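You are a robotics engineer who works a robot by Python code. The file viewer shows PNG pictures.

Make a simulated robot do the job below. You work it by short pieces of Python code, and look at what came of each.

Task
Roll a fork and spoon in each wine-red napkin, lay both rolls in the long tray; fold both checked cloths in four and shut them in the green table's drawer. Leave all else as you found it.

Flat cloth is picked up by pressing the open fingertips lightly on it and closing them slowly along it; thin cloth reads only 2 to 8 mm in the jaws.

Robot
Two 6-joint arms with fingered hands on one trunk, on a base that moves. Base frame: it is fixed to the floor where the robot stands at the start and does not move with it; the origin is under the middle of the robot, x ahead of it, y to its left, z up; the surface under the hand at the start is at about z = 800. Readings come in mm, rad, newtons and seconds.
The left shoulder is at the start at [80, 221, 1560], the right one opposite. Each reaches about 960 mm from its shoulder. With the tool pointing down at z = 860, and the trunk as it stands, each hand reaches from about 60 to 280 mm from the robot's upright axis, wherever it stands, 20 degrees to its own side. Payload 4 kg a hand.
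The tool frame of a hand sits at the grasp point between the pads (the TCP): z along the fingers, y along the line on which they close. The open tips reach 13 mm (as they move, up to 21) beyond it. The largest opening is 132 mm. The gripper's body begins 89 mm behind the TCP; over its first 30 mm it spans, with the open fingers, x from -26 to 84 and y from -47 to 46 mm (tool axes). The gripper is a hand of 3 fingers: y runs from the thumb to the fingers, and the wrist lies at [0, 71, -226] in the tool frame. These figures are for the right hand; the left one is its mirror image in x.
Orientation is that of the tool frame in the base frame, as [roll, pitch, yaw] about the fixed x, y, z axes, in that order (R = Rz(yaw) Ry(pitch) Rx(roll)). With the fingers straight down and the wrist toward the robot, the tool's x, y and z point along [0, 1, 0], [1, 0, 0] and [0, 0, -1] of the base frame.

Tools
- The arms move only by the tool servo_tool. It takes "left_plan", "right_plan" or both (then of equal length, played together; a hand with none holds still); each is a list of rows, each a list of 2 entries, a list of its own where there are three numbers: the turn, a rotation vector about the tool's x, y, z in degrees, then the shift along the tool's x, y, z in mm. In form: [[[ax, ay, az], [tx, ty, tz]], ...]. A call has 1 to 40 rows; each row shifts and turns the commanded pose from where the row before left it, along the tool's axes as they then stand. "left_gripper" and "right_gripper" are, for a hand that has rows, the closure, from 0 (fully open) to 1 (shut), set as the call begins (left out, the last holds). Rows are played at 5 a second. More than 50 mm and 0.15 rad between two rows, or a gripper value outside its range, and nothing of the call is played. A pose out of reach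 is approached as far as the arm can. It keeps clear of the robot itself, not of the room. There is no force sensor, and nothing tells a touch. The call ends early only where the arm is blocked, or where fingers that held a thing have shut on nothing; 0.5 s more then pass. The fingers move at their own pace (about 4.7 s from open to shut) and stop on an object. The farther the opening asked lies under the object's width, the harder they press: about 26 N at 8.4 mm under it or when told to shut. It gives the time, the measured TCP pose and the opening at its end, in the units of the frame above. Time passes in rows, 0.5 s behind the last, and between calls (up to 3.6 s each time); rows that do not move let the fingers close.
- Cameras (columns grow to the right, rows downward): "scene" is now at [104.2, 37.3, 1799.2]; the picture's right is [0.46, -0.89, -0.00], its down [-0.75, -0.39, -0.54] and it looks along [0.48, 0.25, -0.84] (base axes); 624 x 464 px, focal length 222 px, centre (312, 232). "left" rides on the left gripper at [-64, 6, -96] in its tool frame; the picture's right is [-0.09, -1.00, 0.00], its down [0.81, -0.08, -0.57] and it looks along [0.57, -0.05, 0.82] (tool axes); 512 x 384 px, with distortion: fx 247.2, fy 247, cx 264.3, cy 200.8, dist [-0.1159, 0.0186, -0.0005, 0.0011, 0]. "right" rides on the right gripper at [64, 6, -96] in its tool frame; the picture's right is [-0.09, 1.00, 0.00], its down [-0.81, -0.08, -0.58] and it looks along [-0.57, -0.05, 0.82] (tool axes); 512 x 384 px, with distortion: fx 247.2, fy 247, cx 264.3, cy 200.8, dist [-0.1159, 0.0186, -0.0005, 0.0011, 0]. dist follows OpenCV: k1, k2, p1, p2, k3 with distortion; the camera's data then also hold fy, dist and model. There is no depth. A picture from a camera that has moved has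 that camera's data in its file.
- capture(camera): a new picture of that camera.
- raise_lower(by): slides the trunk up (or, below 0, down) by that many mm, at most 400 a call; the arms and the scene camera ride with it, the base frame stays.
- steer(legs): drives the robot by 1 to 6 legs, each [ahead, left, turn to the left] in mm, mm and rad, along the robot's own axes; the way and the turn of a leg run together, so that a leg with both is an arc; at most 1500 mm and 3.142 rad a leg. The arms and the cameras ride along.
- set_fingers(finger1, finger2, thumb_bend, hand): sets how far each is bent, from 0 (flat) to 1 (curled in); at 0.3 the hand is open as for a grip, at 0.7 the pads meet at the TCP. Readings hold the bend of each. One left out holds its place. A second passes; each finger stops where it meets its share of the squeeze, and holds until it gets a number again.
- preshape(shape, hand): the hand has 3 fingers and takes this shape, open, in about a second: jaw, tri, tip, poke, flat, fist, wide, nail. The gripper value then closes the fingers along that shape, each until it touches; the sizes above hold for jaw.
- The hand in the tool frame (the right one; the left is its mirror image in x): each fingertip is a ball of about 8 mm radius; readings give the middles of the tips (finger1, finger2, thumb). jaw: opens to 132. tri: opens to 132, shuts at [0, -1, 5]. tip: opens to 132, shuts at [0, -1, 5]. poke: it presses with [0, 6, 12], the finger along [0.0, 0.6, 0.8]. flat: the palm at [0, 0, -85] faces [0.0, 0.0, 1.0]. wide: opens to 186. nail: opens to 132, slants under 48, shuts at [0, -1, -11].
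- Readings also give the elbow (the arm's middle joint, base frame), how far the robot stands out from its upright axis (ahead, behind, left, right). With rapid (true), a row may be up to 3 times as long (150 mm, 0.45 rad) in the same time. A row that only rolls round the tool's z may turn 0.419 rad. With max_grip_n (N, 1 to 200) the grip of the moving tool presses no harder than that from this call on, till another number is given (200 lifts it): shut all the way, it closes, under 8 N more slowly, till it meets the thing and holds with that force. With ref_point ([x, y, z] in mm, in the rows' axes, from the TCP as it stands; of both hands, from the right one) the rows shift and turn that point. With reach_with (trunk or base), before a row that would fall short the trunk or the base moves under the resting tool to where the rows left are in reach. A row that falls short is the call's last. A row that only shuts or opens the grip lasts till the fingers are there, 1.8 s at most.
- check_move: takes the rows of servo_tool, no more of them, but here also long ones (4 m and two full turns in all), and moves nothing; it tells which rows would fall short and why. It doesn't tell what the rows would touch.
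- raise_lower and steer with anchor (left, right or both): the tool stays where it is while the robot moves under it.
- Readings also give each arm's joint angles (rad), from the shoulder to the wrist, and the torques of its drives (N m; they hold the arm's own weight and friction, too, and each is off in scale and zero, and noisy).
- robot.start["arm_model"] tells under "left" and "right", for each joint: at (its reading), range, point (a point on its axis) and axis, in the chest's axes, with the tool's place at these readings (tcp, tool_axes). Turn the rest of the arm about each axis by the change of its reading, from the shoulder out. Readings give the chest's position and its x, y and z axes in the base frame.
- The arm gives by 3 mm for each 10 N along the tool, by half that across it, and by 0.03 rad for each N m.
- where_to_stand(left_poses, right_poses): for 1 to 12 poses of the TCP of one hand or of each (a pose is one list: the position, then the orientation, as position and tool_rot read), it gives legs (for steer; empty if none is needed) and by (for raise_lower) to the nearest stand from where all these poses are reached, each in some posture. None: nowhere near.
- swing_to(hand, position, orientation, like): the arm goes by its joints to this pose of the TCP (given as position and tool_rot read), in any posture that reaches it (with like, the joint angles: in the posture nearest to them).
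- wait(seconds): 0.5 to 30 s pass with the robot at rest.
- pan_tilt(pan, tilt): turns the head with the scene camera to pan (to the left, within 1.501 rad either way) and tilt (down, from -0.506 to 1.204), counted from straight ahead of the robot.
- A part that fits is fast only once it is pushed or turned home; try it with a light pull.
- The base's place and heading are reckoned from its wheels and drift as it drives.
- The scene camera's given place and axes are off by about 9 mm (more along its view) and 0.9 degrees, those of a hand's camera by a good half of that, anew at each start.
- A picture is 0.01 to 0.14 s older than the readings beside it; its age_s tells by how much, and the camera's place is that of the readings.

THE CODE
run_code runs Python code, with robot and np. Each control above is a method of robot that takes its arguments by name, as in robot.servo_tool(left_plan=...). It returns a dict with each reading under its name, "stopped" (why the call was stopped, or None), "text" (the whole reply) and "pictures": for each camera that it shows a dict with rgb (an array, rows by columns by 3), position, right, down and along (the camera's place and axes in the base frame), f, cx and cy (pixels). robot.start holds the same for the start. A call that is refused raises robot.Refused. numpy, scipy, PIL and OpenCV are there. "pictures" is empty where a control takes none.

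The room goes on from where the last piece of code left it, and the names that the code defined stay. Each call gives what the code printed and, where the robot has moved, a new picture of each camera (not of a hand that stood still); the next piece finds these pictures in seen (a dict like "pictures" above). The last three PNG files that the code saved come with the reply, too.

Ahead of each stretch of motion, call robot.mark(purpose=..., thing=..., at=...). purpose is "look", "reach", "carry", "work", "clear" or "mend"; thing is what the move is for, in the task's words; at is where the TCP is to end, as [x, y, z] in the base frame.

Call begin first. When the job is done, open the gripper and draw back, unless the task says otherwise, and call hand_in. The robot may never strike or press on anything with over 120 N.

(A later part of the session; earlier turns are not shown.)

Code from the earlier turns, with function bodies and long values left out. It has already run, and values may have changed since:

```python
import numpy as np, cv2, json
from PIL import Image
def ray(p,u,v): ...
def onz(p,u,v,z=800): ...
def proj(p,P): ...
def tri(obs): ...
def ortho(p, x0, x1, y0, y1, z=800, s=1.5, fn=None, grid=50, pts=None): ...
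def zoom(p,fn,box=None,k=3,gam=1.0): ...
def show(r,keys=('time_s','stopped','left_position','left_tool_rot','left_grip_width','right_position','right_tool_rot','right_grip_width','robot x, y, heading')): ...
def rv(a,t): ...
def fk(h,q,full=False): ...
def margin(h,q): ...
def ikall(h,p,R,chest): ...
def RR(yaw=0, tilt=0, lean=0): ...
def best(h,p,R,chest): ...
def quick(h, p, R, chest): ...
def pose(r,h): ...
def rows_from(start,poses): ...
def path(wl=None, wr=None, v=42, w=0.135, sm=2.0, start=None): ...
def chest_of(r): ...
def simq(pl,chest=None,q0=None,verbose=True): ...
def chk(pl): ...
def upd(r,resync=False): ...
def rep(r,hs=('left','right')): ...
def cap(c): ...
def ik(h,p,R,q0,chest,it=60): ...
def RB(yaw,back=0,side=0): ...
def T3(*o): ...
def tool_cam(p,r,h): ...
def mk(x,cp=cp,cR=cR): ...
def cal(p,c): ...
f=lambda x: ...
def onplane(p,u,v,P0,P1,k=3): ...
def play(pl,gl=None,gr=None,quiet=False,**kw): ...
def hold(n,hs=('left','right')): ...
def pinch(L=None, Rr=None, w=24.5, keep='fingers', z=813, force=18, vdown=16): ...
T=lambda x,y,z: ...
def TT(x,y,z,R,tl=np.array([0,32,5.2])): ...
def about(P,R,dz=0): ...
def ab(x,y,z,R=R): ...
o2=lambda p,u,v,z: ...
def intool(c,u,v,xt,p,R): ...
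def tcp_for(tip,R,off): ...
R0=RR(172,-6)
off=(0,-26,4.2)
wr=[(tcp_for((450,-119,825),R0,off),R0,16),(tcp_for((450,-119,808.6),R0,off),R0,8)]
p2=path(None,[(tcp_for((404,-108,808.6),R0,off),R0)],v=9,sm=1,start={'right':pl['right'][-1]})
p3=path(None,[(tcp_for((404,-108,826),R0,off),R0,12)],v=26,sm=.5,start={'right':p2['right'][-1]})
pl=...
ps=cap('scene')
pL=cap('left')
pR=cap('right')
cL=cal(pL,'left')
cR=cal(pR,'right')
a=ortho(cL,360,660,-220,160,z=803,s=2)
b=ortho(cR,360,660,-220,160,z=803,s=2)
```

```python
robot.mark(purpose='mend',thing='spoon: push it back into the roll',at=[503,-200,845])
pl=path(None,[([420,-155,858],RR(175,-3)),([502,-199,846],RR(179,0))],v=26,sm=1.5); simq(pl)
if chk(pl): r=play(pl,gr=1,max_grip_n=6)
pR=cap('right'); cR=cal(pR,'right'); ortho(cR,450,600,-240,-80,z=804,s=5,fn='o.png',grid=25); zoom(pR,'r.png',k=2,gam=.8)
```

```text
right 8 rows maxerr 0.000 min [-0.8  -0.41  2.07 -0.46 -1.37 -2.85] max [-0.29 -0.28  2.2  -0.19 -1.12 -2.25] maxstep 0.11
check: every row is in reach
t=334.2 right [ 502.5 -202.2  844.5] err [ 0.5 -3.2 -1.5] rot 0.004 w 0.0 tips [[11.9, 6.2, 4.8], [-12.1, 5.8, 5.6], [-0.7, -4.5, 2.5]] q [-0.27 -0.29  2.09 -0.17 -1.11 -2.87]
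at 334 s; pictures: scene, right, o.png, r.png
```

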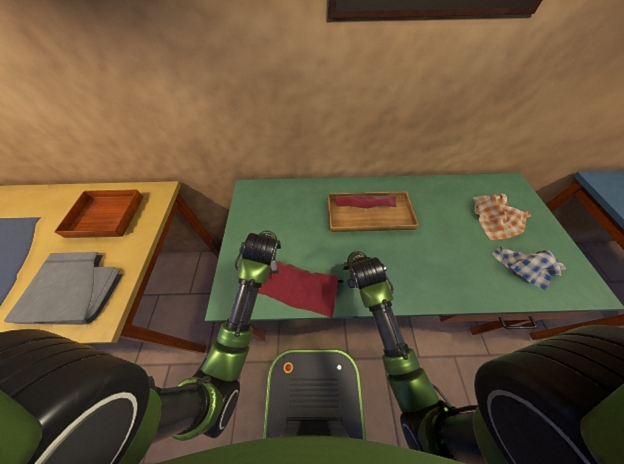

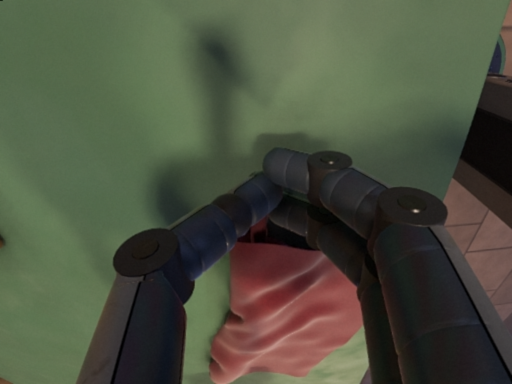

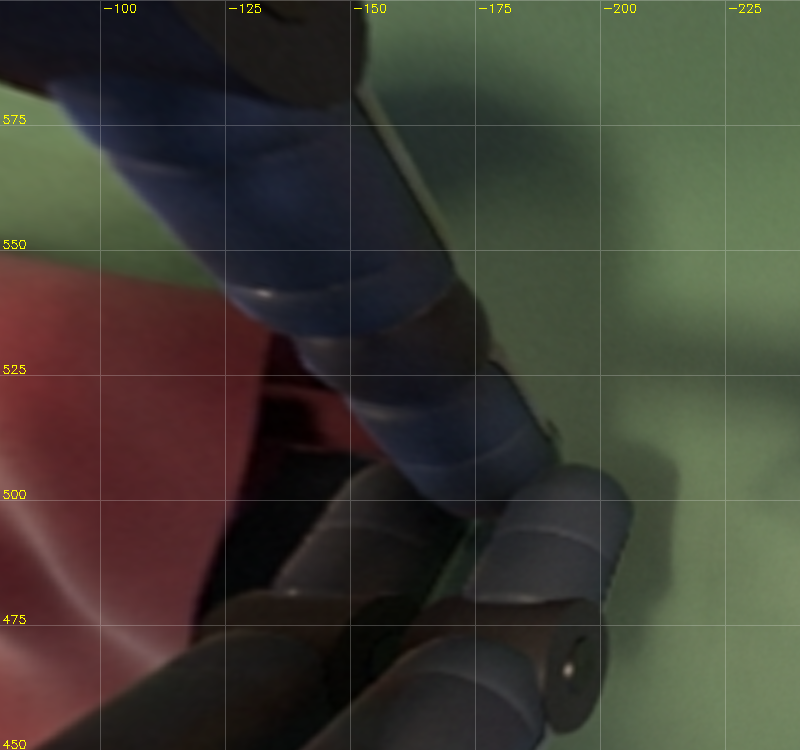

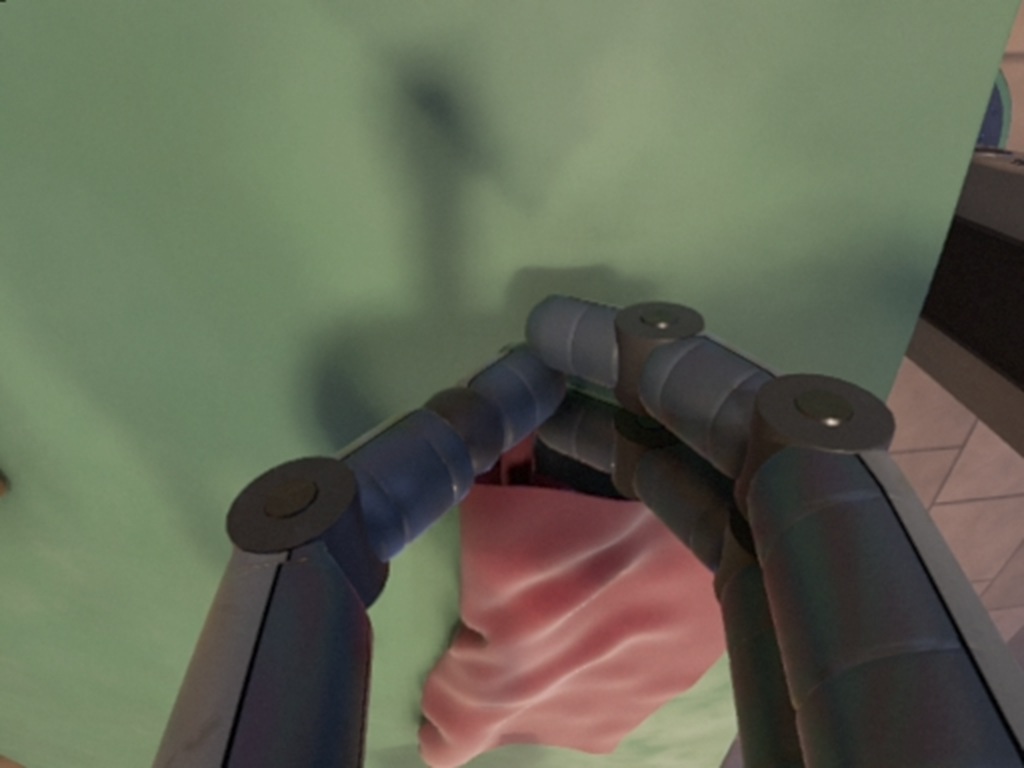

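```python
R0=RR(179,0)
pl=path(None,[([503,-196,828],R0,8),([503,-194,816.6],R0,5)],v=8,sm=1)
p2=path(None,[([511,-160,816.6],R0)],v=7,sm=1,start={'right':pl['right'][-1]})
pl['right']+=p2['right']; simq(pl)
r=play(pl,gr=.985)
pR=cap('right'); cR=cal(pR,'right'); zoom(pR,'r.png',k=2,gam=.7); ps=cap('scene'); zoom(ps,'s.png',box=(250,235,370,325),k=8,gam=.7)
```

```text
right 12 rows maxerr 0.001 min [-0.41 -0.28  1.95 -0.28 -1.11 -2.85] max [-0.29 -0.23  2.07 -0.19 -1.04 -2.7 ] maxstep 0.02
t=337.2 right [ 511.3 -162.5  814.9] err [ 0.3 -2.5 -1.7] rot 0.004 w 0.0 tips [[11.9, 6.2, 4.8], [-12.1, 5.8, 5.6], [0.0, -4.0, 3.3]] q [-0.4  -0.24  1.96 -0.27 -1.07 -2.71]
at 337 s; pictures: scene, right, r.png, s.png
```

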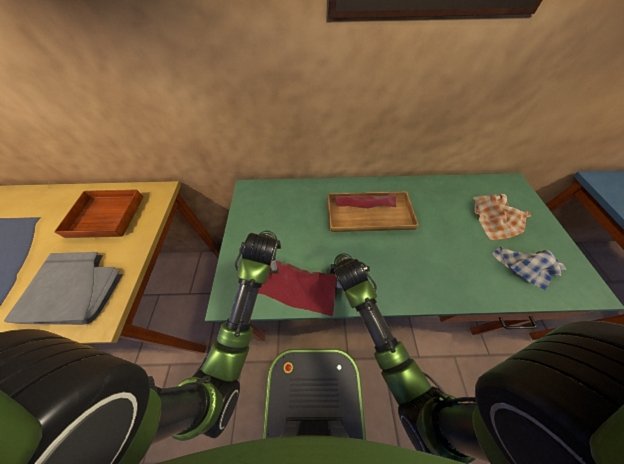

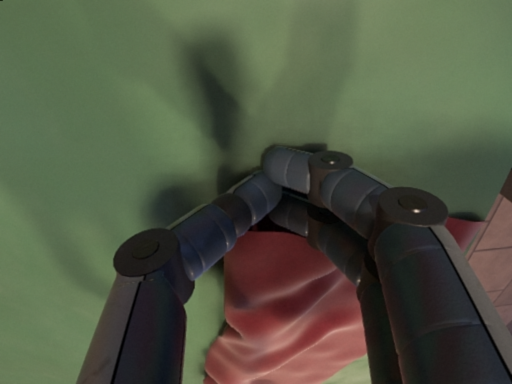

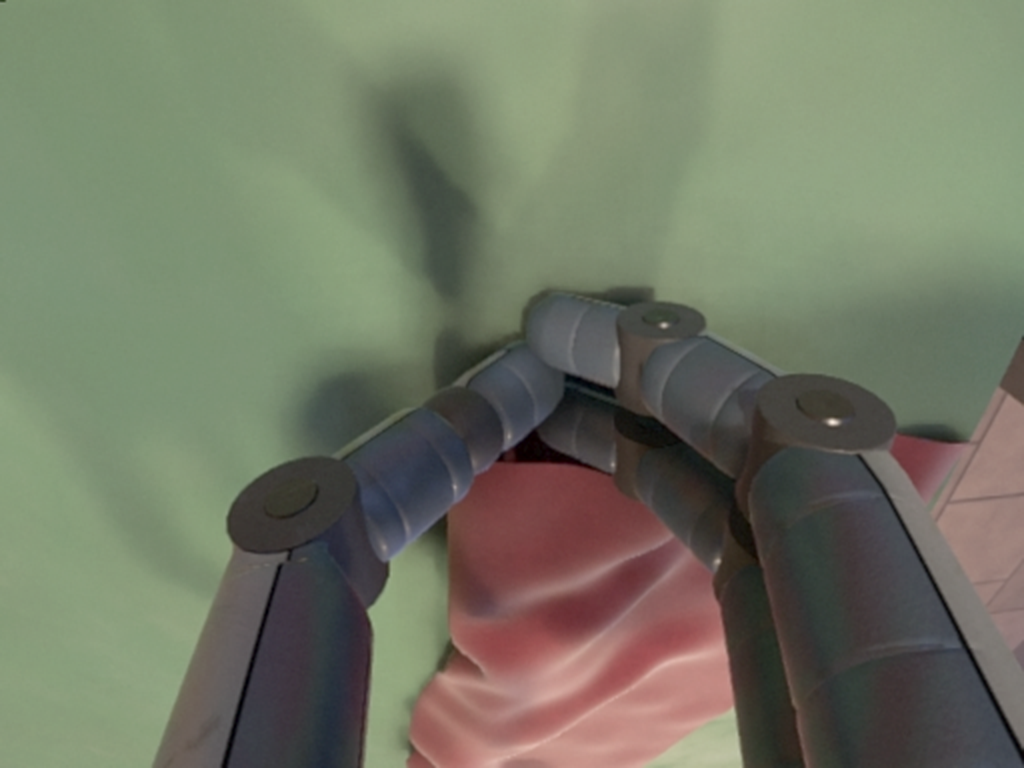

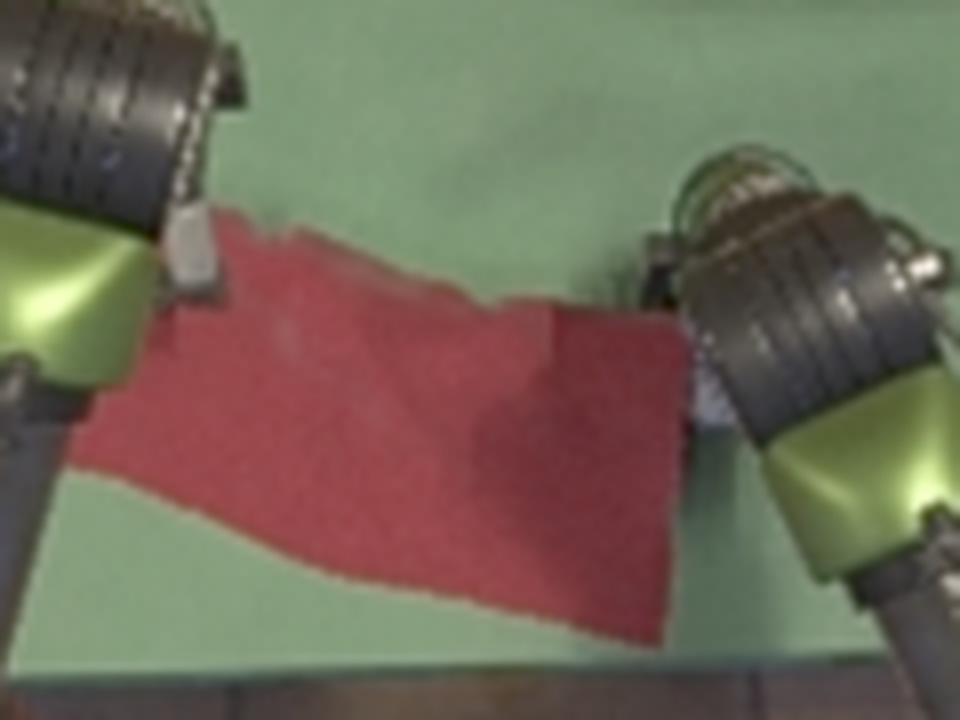

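```python
pl=path(None,[([516,-139,816.8],R0)],v=7,sm=1)
p2=path(None,[([514,-150,822],R0,10),([513,-160,860],RR(175,0))],v=16,sm=1,start={'right':pl['right'][-1]})
pl['right']+=[pl['right'][-1]]+p2['right']; simq(pl)
r=play(pl)
pR=cap('right'); cR=cal(pR,'right'); zoom(pR,'r.png',box=(150,150,400,384),k=4,gam=.55); ps=cap('scene'); zoom(ps,'s.png',box=(250,235,370,325),k=8,gam=.7)
pL=cap('left'); cL=cal(pL,'left')
a=ortho(cL,360,660,-220,160,z=803,s=2); b=ortho(cR,360,660,-220,160,z=803,s=2)
Image.fromarray(np.vstack([a,b])).save('o.png')
```

```text
right 11 rows maxerr 0.001 min [-0.47 -0.23  1.92 -0.32 -1.22 -2.7 ] max [-0.42 -0.2   2.06 -0.28 -1.08 -2.64] maxstep 0.05
t=339.9 right [ 513.  -163.   858.8] err [ 0.  -3.  -1.2] rot 0.008 w 0.0 tips [[11.9, 6.2, 4.8], [-12.3, 4.7, 5.5], [0.0, -4.0, 3.3]] q [-0.41 -0.23  2.07 -0.3  -1.21 -2.67]
at 340 s; pictures: scene, right, r.png, s.png, o.png
```

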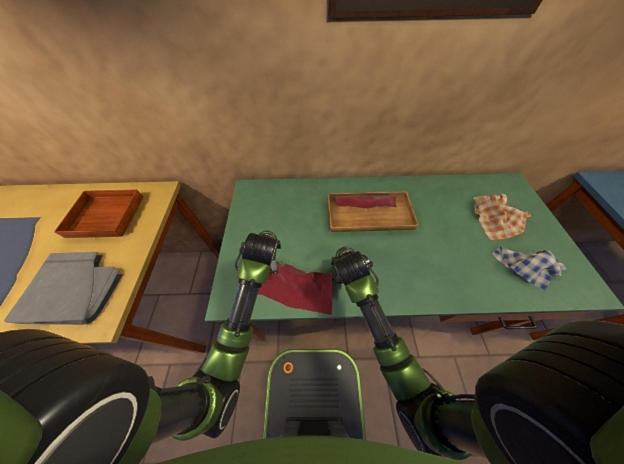

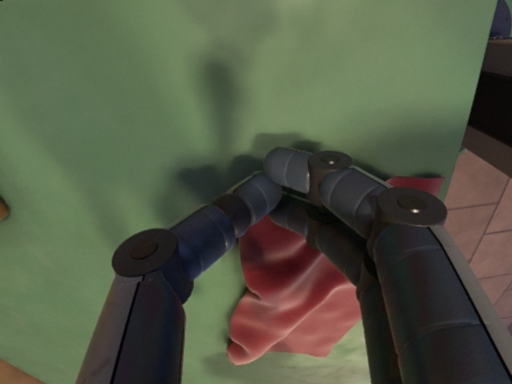

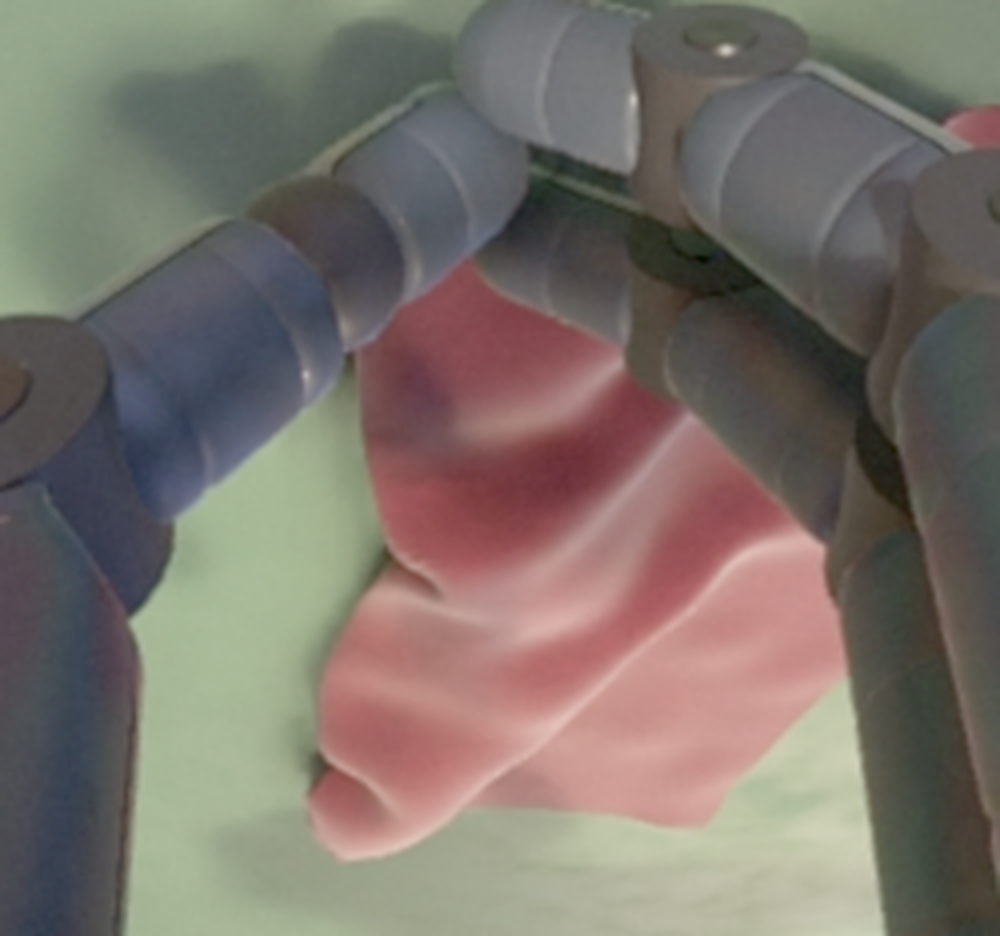

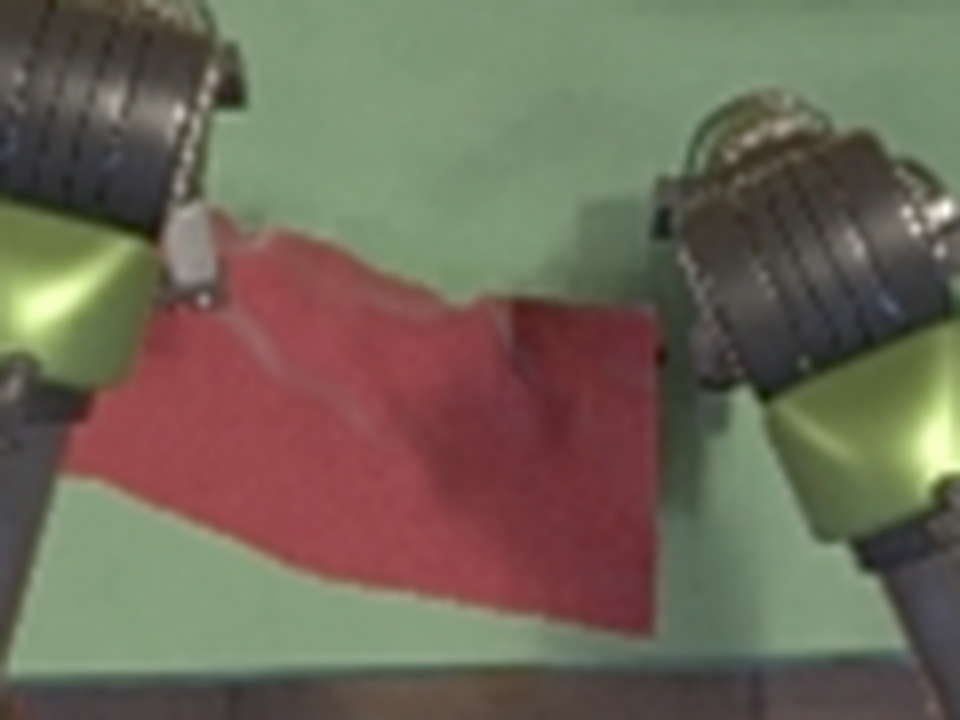

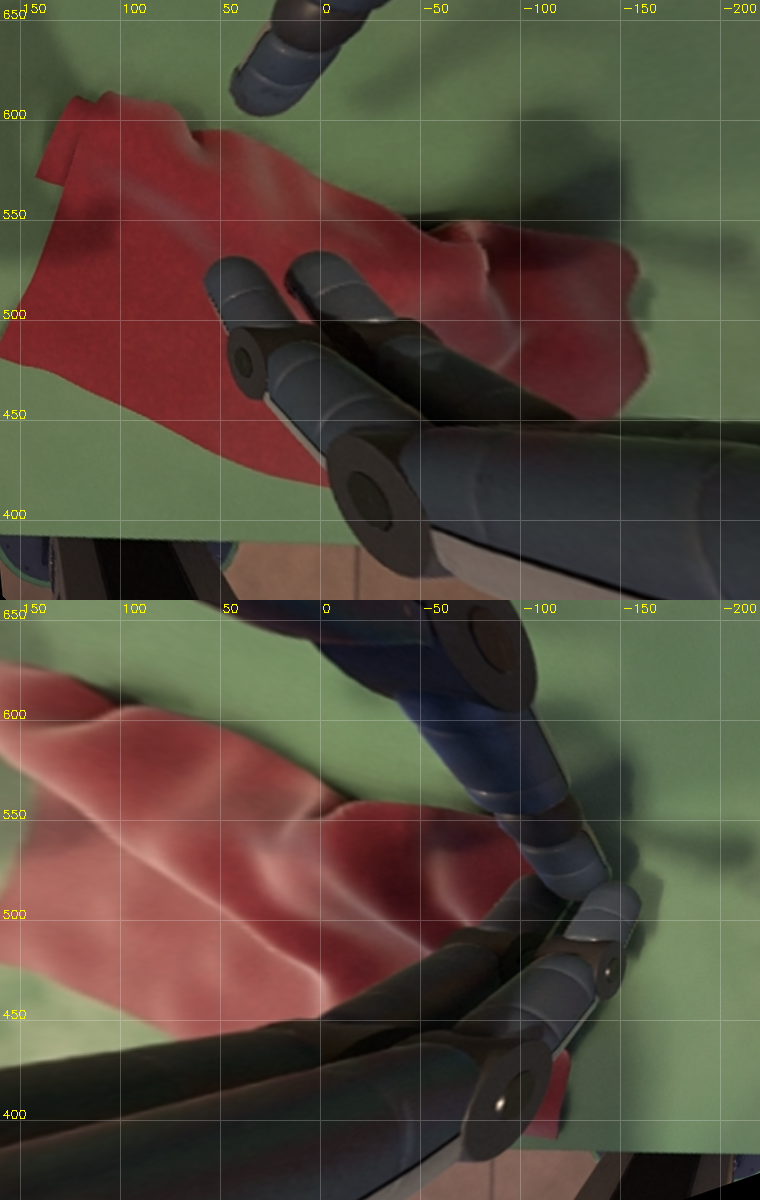

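```python
robot.mark(purpose='reach',thing='second roll',at=[534,-38,858])
wl=[([575,92,882],RR(-179,0)),([587,98,860],RR(-183,0))]
wr=[([522,-100,872],RR(170,0)),([533,-36,862],RR(164,0))]
pl=path(wl,wr,v=16,sm=1.5); simq(pl)
if chk(pl): r=play(pl,gl=.54,gr=.54)
ps=cap('scene');pL=cap('left'); pR=cap('right')
cL=cal(pL,'left'); cR=cal(pR,'right')
a=ortho(cL,400,660,-160,180,z=808,s=2.2); b=ortho(cR,400,660,-160,180,z=808,s=2.2)
Image.fromarray(np.vstack([a,b])).save('o.png')
zoom(pR,'r.png',k=2,gam=.8); zoom(pL,'l.png',k=2,gam=.8)
```

```text
left 10 rows maxerr 0.001 min [-0.26 -0.12  1.95 -0.24 -1.31 -2.97] max [-0.18 -0.1   2.09 -0.12 -1.17 -2.79] maxstep 0.02
right 10 rows maxerr 0.000 min [-0.73 -0.2   1.82 -0.56 -1.44 -2.64] max [-0.44  0.03  2.05 -0.33 -1.24 -2.21] maxstep 0.06
check: every row is in reach
t=342.5 left [586.8  96.4 860.7] err [-0.2 -1.6  0.7] rot 0.006 w 60.3 tips [[-12.3, 37.9, 5.3], [12.5, 37.8, 4.8], [0.7, -38.9, 3.2]] q [-0.2  -0.1   1.96 -0.13 -1.18 -2.95]
t=342.5 right [532.5 -38.2 860.6] err [-0.5 -2.2 -1.4] rot 0.004 w 60.7 tips [[11.8, 37.9, 5.1], [-12.2, 39.4, 5.0], [-0.4, -39.5, 3.8]] q [-0.73  0.02  1.84 -0.56 -1.43 -2.21]
at 342 s; pictures: scene, right, left, o.png, r.png, l.png
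```

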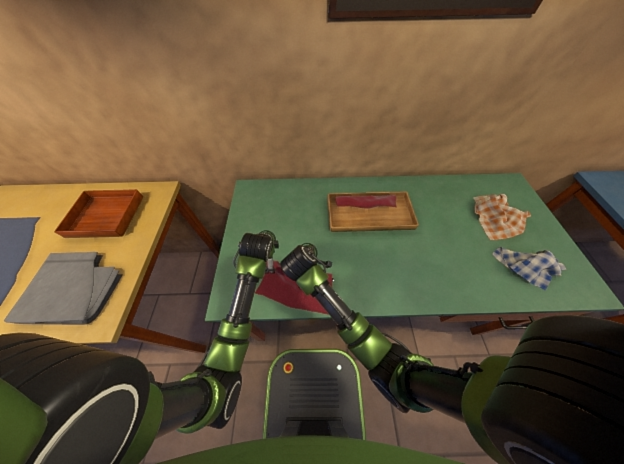

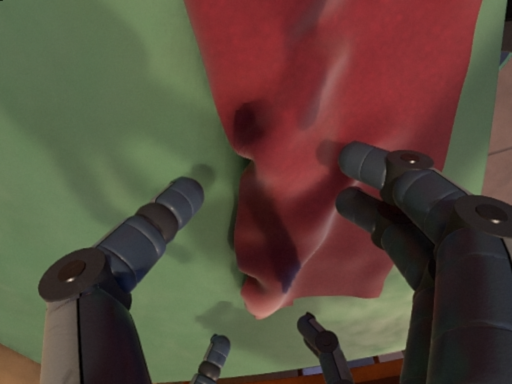

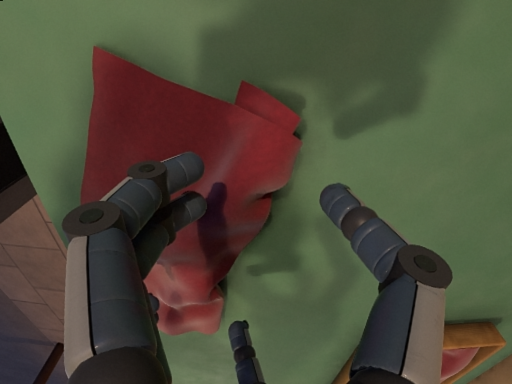

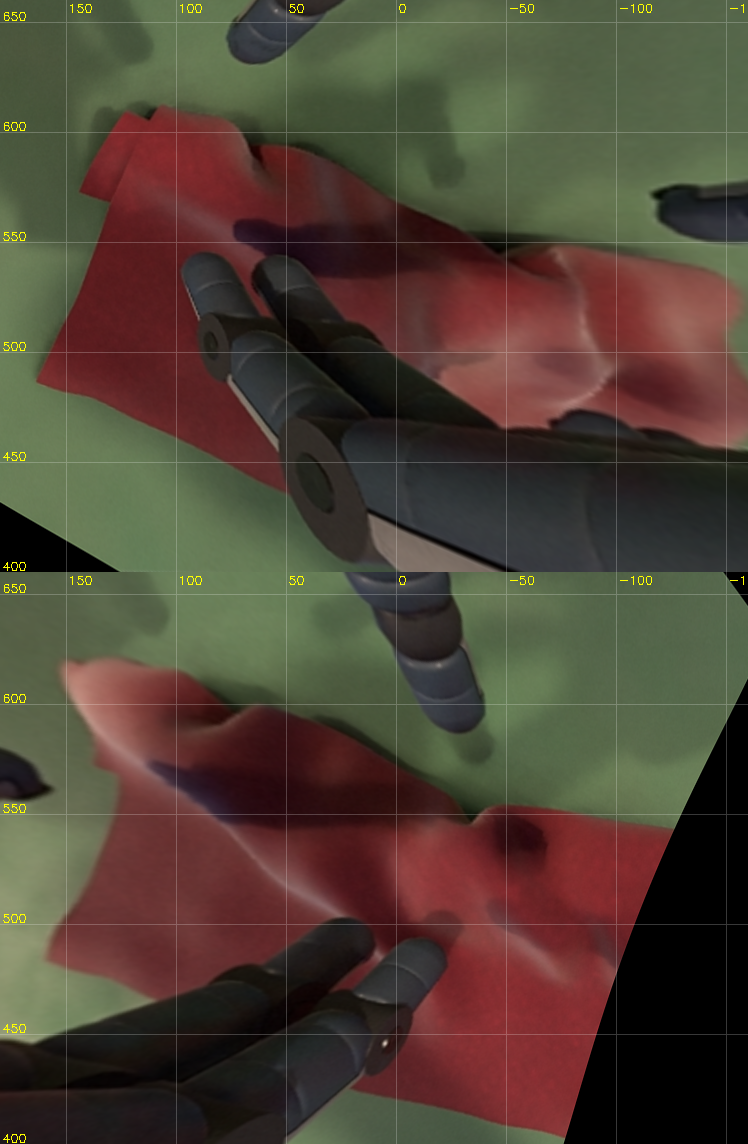

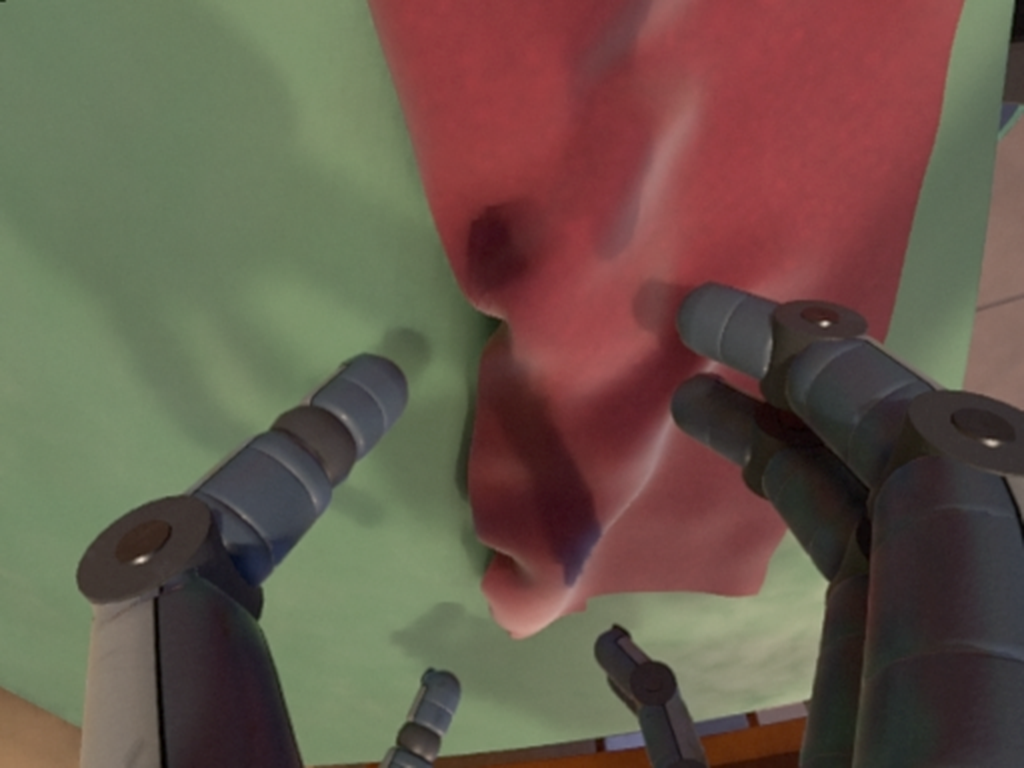

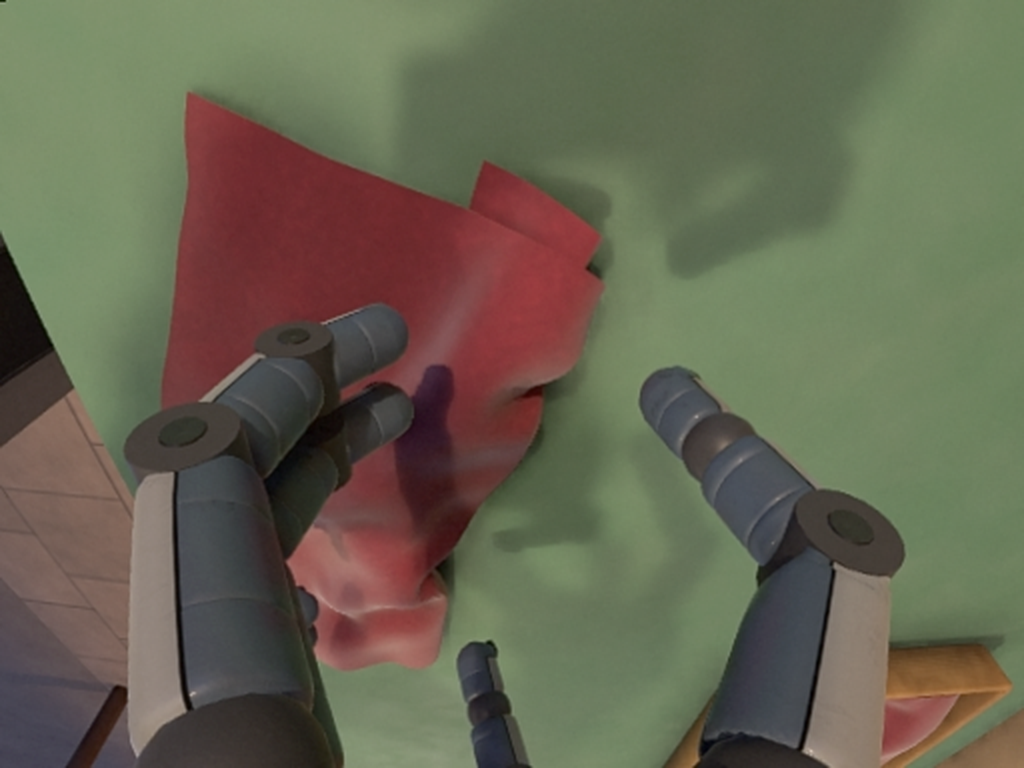

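```python
robot.mark(purpose='reach',thing='second roll',at=[521,-36,815])
RL,RRr=RR(-183,0),RR(163,0)
pl=path([([582,99,832],RL),([582,99,814.2],RL,8)],[([522,-35,832],RRr),([522,-35,815.3],RRr,8)],v=16,sm=1); simq(pl)
if chk(pl):
    r=play(pl)
    r=play(hold(12),gl=1,gr=1,max_grip_n=16)
pL=cap('left'); pR=cap('right')
zoom(pL,'l.png',k=2,gam=.8); zoom(pR,'r.png',k=2,gam=.8)
```

```text
left 6 rows maxerr 0.001 min [-0.18 -0.12  1.84 -0.12 -1.15 -2.96] max [-0.18 -0.1   1.94 -0.12 -1.03 -2.95] maxstep 0.03
right 6 rows maxerr 0.001 min [-0.76  0.    1.72 -0.59 -1.43 -2.2 ] max [-0.74  0.03  1.81 -0.57 -1.35 -2.11] maxstep 0.03
check: every row is in reach
t=344.2 left [581.5  97.3 814.9] err [-0.5 -1.7  0.7] rot 0.006 w 60.3 tips [[-12.3, 37.9, 5.3], [12.5, 37.8, 4.8], [0.7, -38.9, 3.2]] q [-0.2  -0.13  1.85 -0.14 -1.04 -2.93]
t=344.2 right [522.  -37.2 814.7] err [ 0.  -2.2 -0.6] rot 0.007 w 60.7 tips [[11.8, 37.9, 5.1], [-12.0, 37.8, 5.2], [-0.4, -39.5, 3.8]] q [-0.75 -0.01  1.74 -0.59 -1.34 -2.11]
t=349.3 left [581.4  96.9 815.7] err [-0.6 -2.1  1.5] rot 0.006 w 0.9 tips [[-11.7, 7.2, 4.8], [12.0, 8.7, 5.1], [0.2, -7.6, 4.2]] q [-0.2  -0.13  1.86 -0.14 -1.04 -2.93]
t=349.3 right [522.  -37.2 814.4] err [ 0.  -2.2 -0.9] rot 0.007 w 5.9 tips [[11.6, 10.2, 3.7], [-12.3, 6.5, 4.0], [0.2, -10.0, 2.2]] q [-0.75 -0.01  1.74 -0.59 -1.34 -2.11]
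at 349 s; pictures: scene, right, left, l.png, r.png
```

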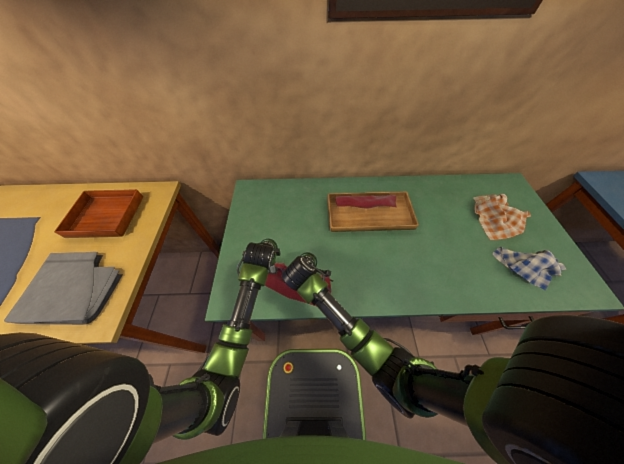

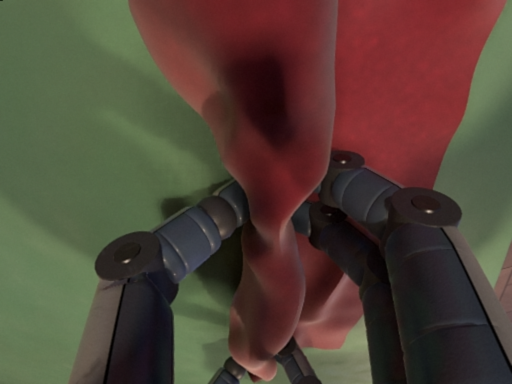

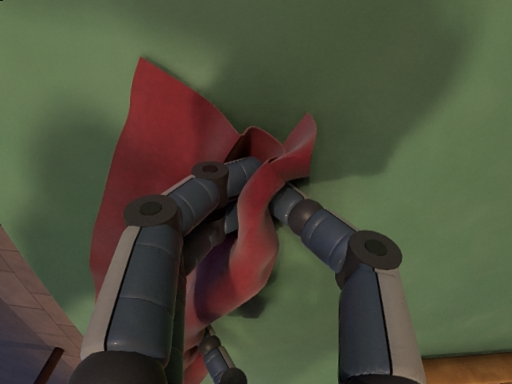

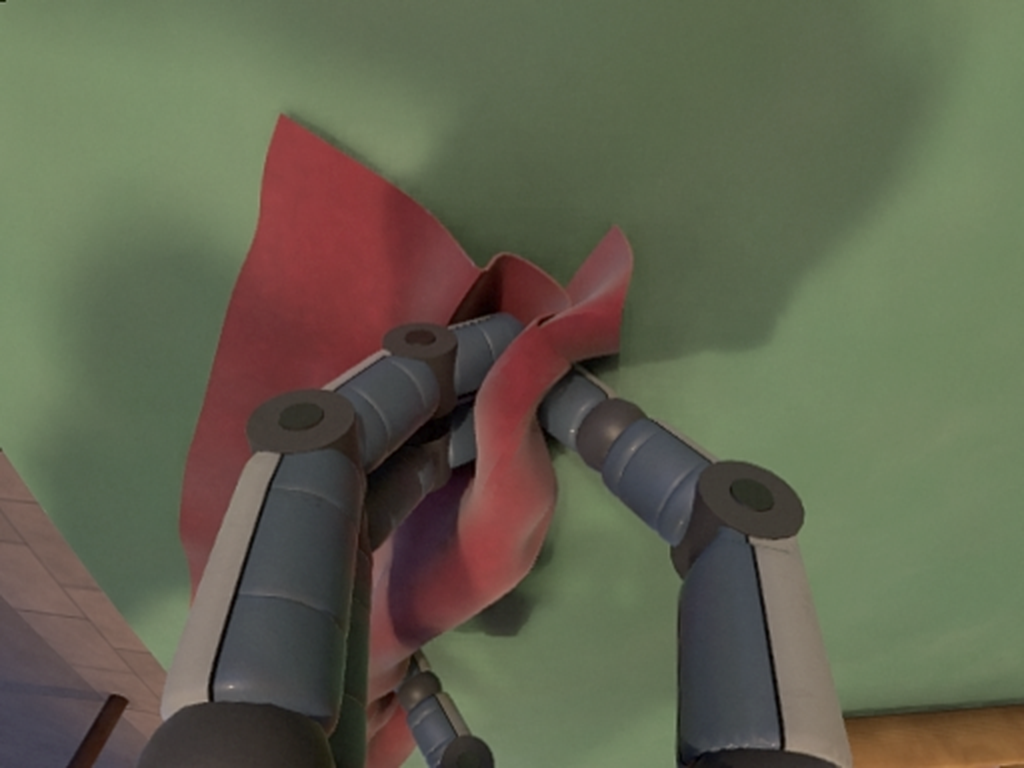

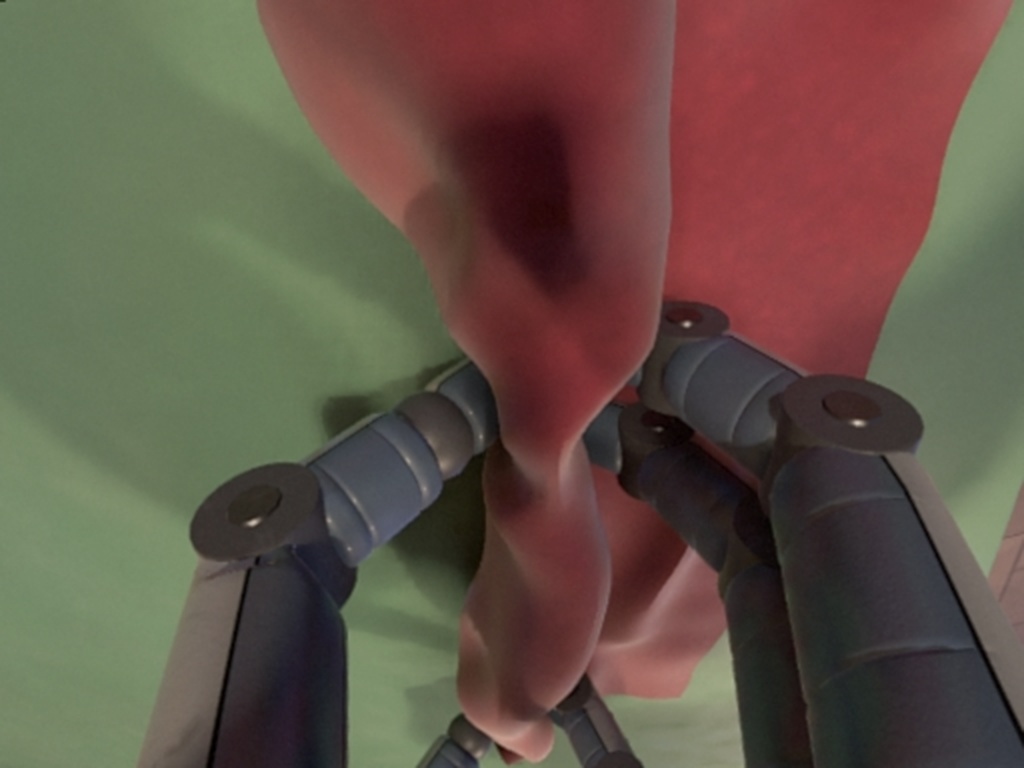

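```python
robot.mark(purpose='carry',thing='second roll',at=[522,-38,856])
pl=path([([581,100,830],RL,6),([577,104,856],RL)],[([522,-35,831],RRr,6),([524,-38,857],RR(164,0))],v=10,sm=1.5); simq(pl)
r=play(pl)
ps=cap('scene');pL=cap('left'); pR=cap('right')
zoom(pL,'l.png',k=2,gam=.8); zoom(pR,'r.png',k=2,gam=.8); zoom(ps,'s.png',box=(240,225,370,325),k=8,gam=.7)
```

```text
left 7 rows maxerr 0.001 min [-0.18 -0.13  1.85 -0.12 -1.15 -2.98] max [-0.17 -0.12  1.97 -0.11 -1.04 -2.95] maxstep 0.03
right 7 rows maxerr 0.001 min [-0.76  0.    1.72 -0.59 -1.43 -2.2 ] max [-0.75  0.01  1.83 -0.57 -1.35 -2.11] maxstep 0.03
t=351.3 left [576.3 102.5 856.6] err [-0.7 -1.5  0.6] rot 0.006 w 0.7 tips [[-11.7, 7.2, 4.8], [12.0, 8.7, 5.1], [0.2, -7.6, 4.2]] q [-0.18 -0.13  1.98 -0.13 -1.16 -2.96]
t=351.3 right [524.3 -39.9 855.5] err [ 0.3 -1.9 -1.5] rot 0.004 w 5.3 tips [[12.1, 9.4, 3.2], [-11.9, 6.7, 5.0], [-0.2, -9.5, 2.1]] q [-0.74 -0.01  1.85 -0.57 -1.43 -2.2 ]
at 351 s; pictures: scene, right, left, l.png, r.png, s.png
```

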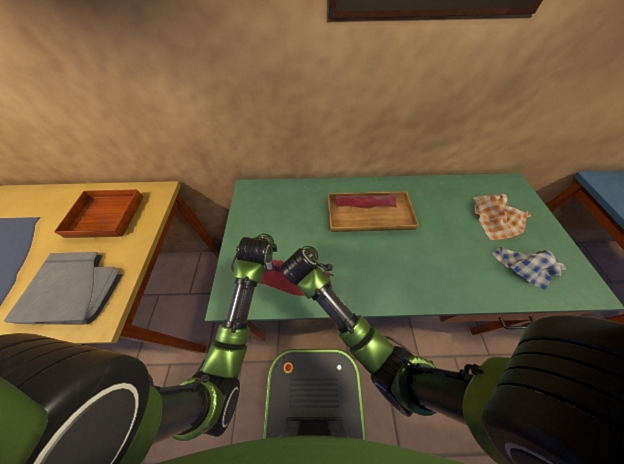

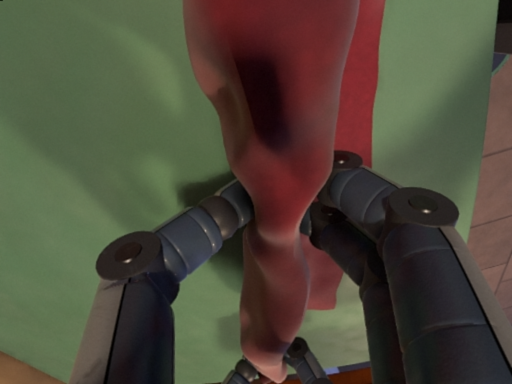

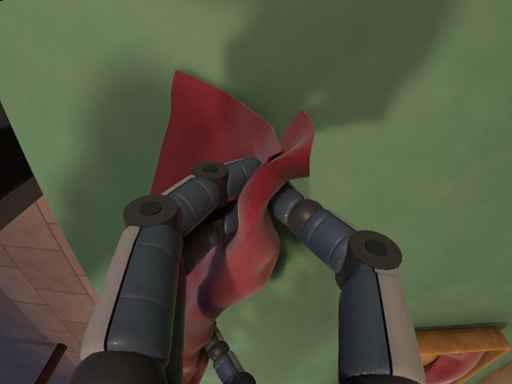

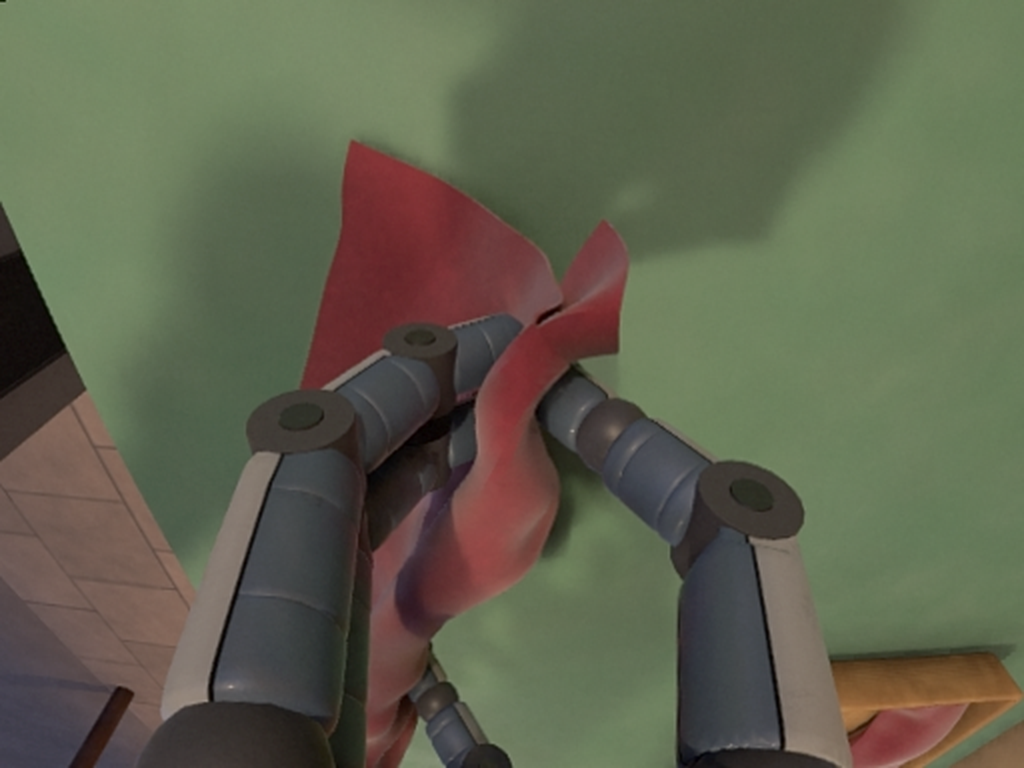

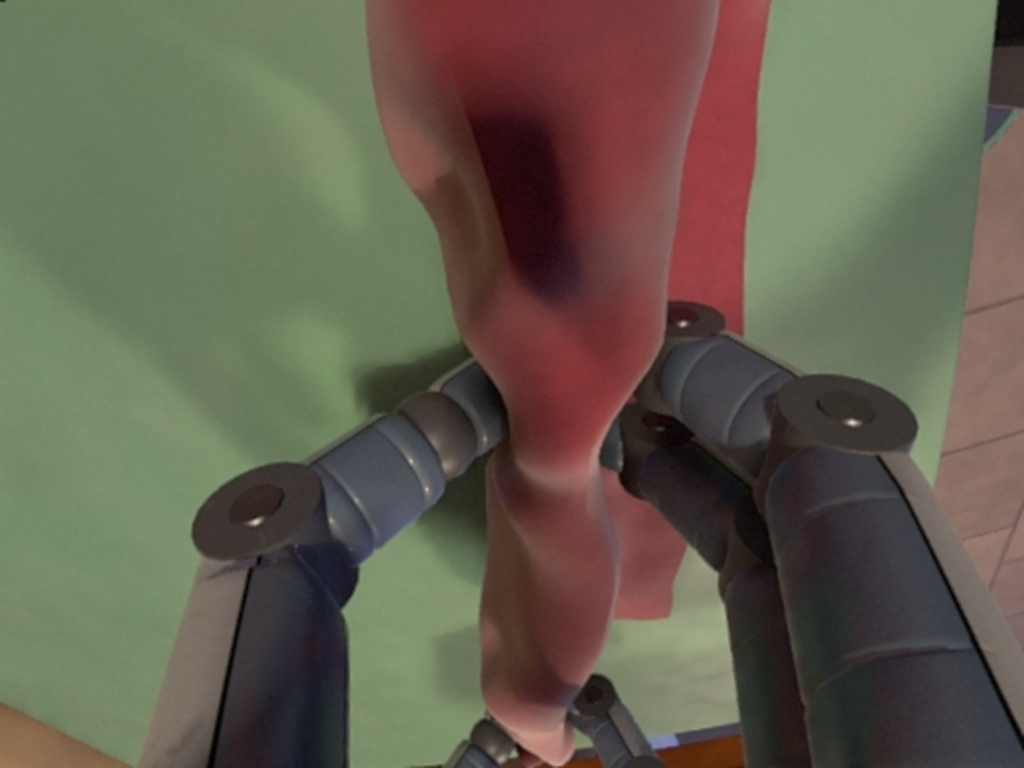

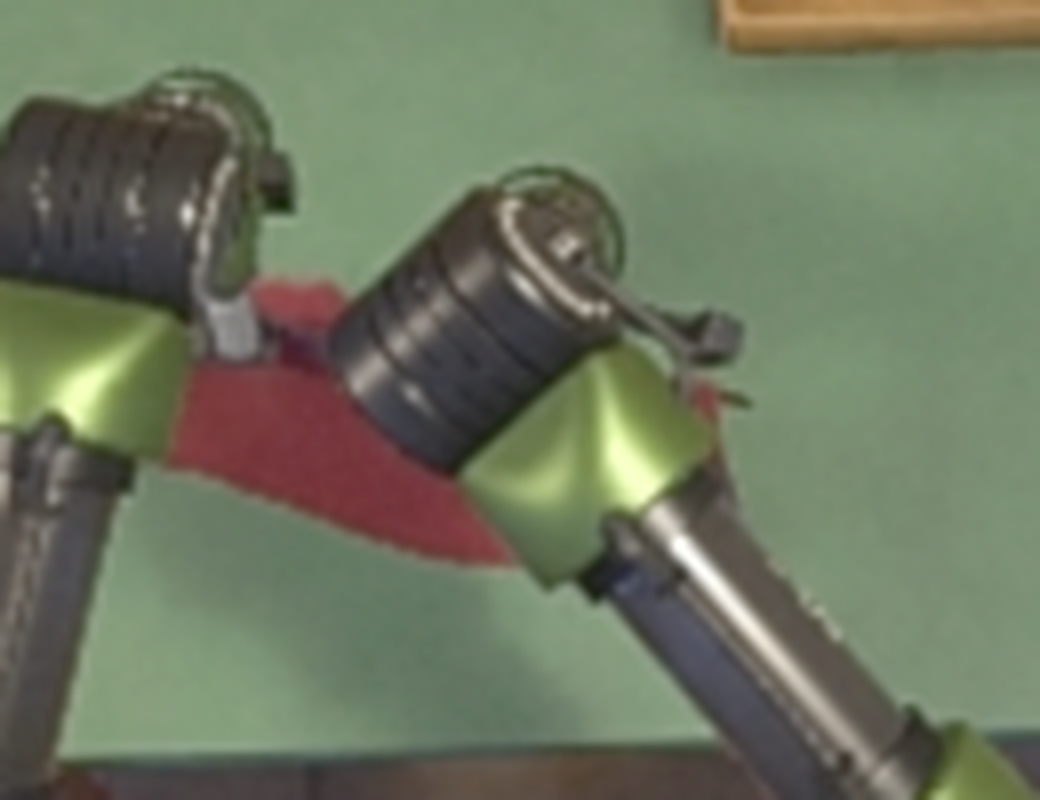

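```python
robot.mark(purpose='carry',thing='second roll',at=[560,-45,935])
pl=path([([560,107,935],RR(-173,0))],[([560,-45,936],RR(180,0))],v=14,w=.07,sm=2); simq(pl)
if chk(pl): r=play(pl)
ps=cap('scene');pL=cap('left'); pR=cap('right')
zoom(pL,'l.png',k=2,gam=.8); zoom(pR,'r.png',k=2,gam=.8); zoom(ps,'s.png',box=(240,215,370,315),k=8,gam=.7)
```

```text
left 9 rows maxerr 0.001 min [-0.21 -0.13  1.98 -0.24 -1.42 -2.97] max [-0.17 -0.1   2.18 -0.11 -1.16 -2.82] maxstep 0.04
right 9 rows maxerr 0.000 min [-0.74  0.01  1.84 -0.56 -1.47 -2.62] max [-0.64  0.09  1.97 -0.37 -1.43 -2.21] maxstep 0.06
check: every row is in reach
t=353.9 left [559.3 105.  935.6] err [-0.7 -2.   0.6] rot 0.006 w 0.7 tips [[-11.7, 7.2, 4.8], [12.0, 8.7, 5.1], [0.2, -7.6, 4.2]] q [-0.22 -0.11  2.2  -0.25 -1.43 -2.81]
t=353.9 right [559.9 -47.3 934.8] err [-0.1 -2.3 -1.2] rot 0.004 w 5.5 tips [[12.1, 9.4, 3.2], [-11.9, 6.7, 5.0], [-0.2, -9.5, 2.1]] q [-0.64  0.08  1.99 -0.37 -1.47 -2.62]
at 354 s; pictures: scene, right, left, l.png, r.png, s.png
```

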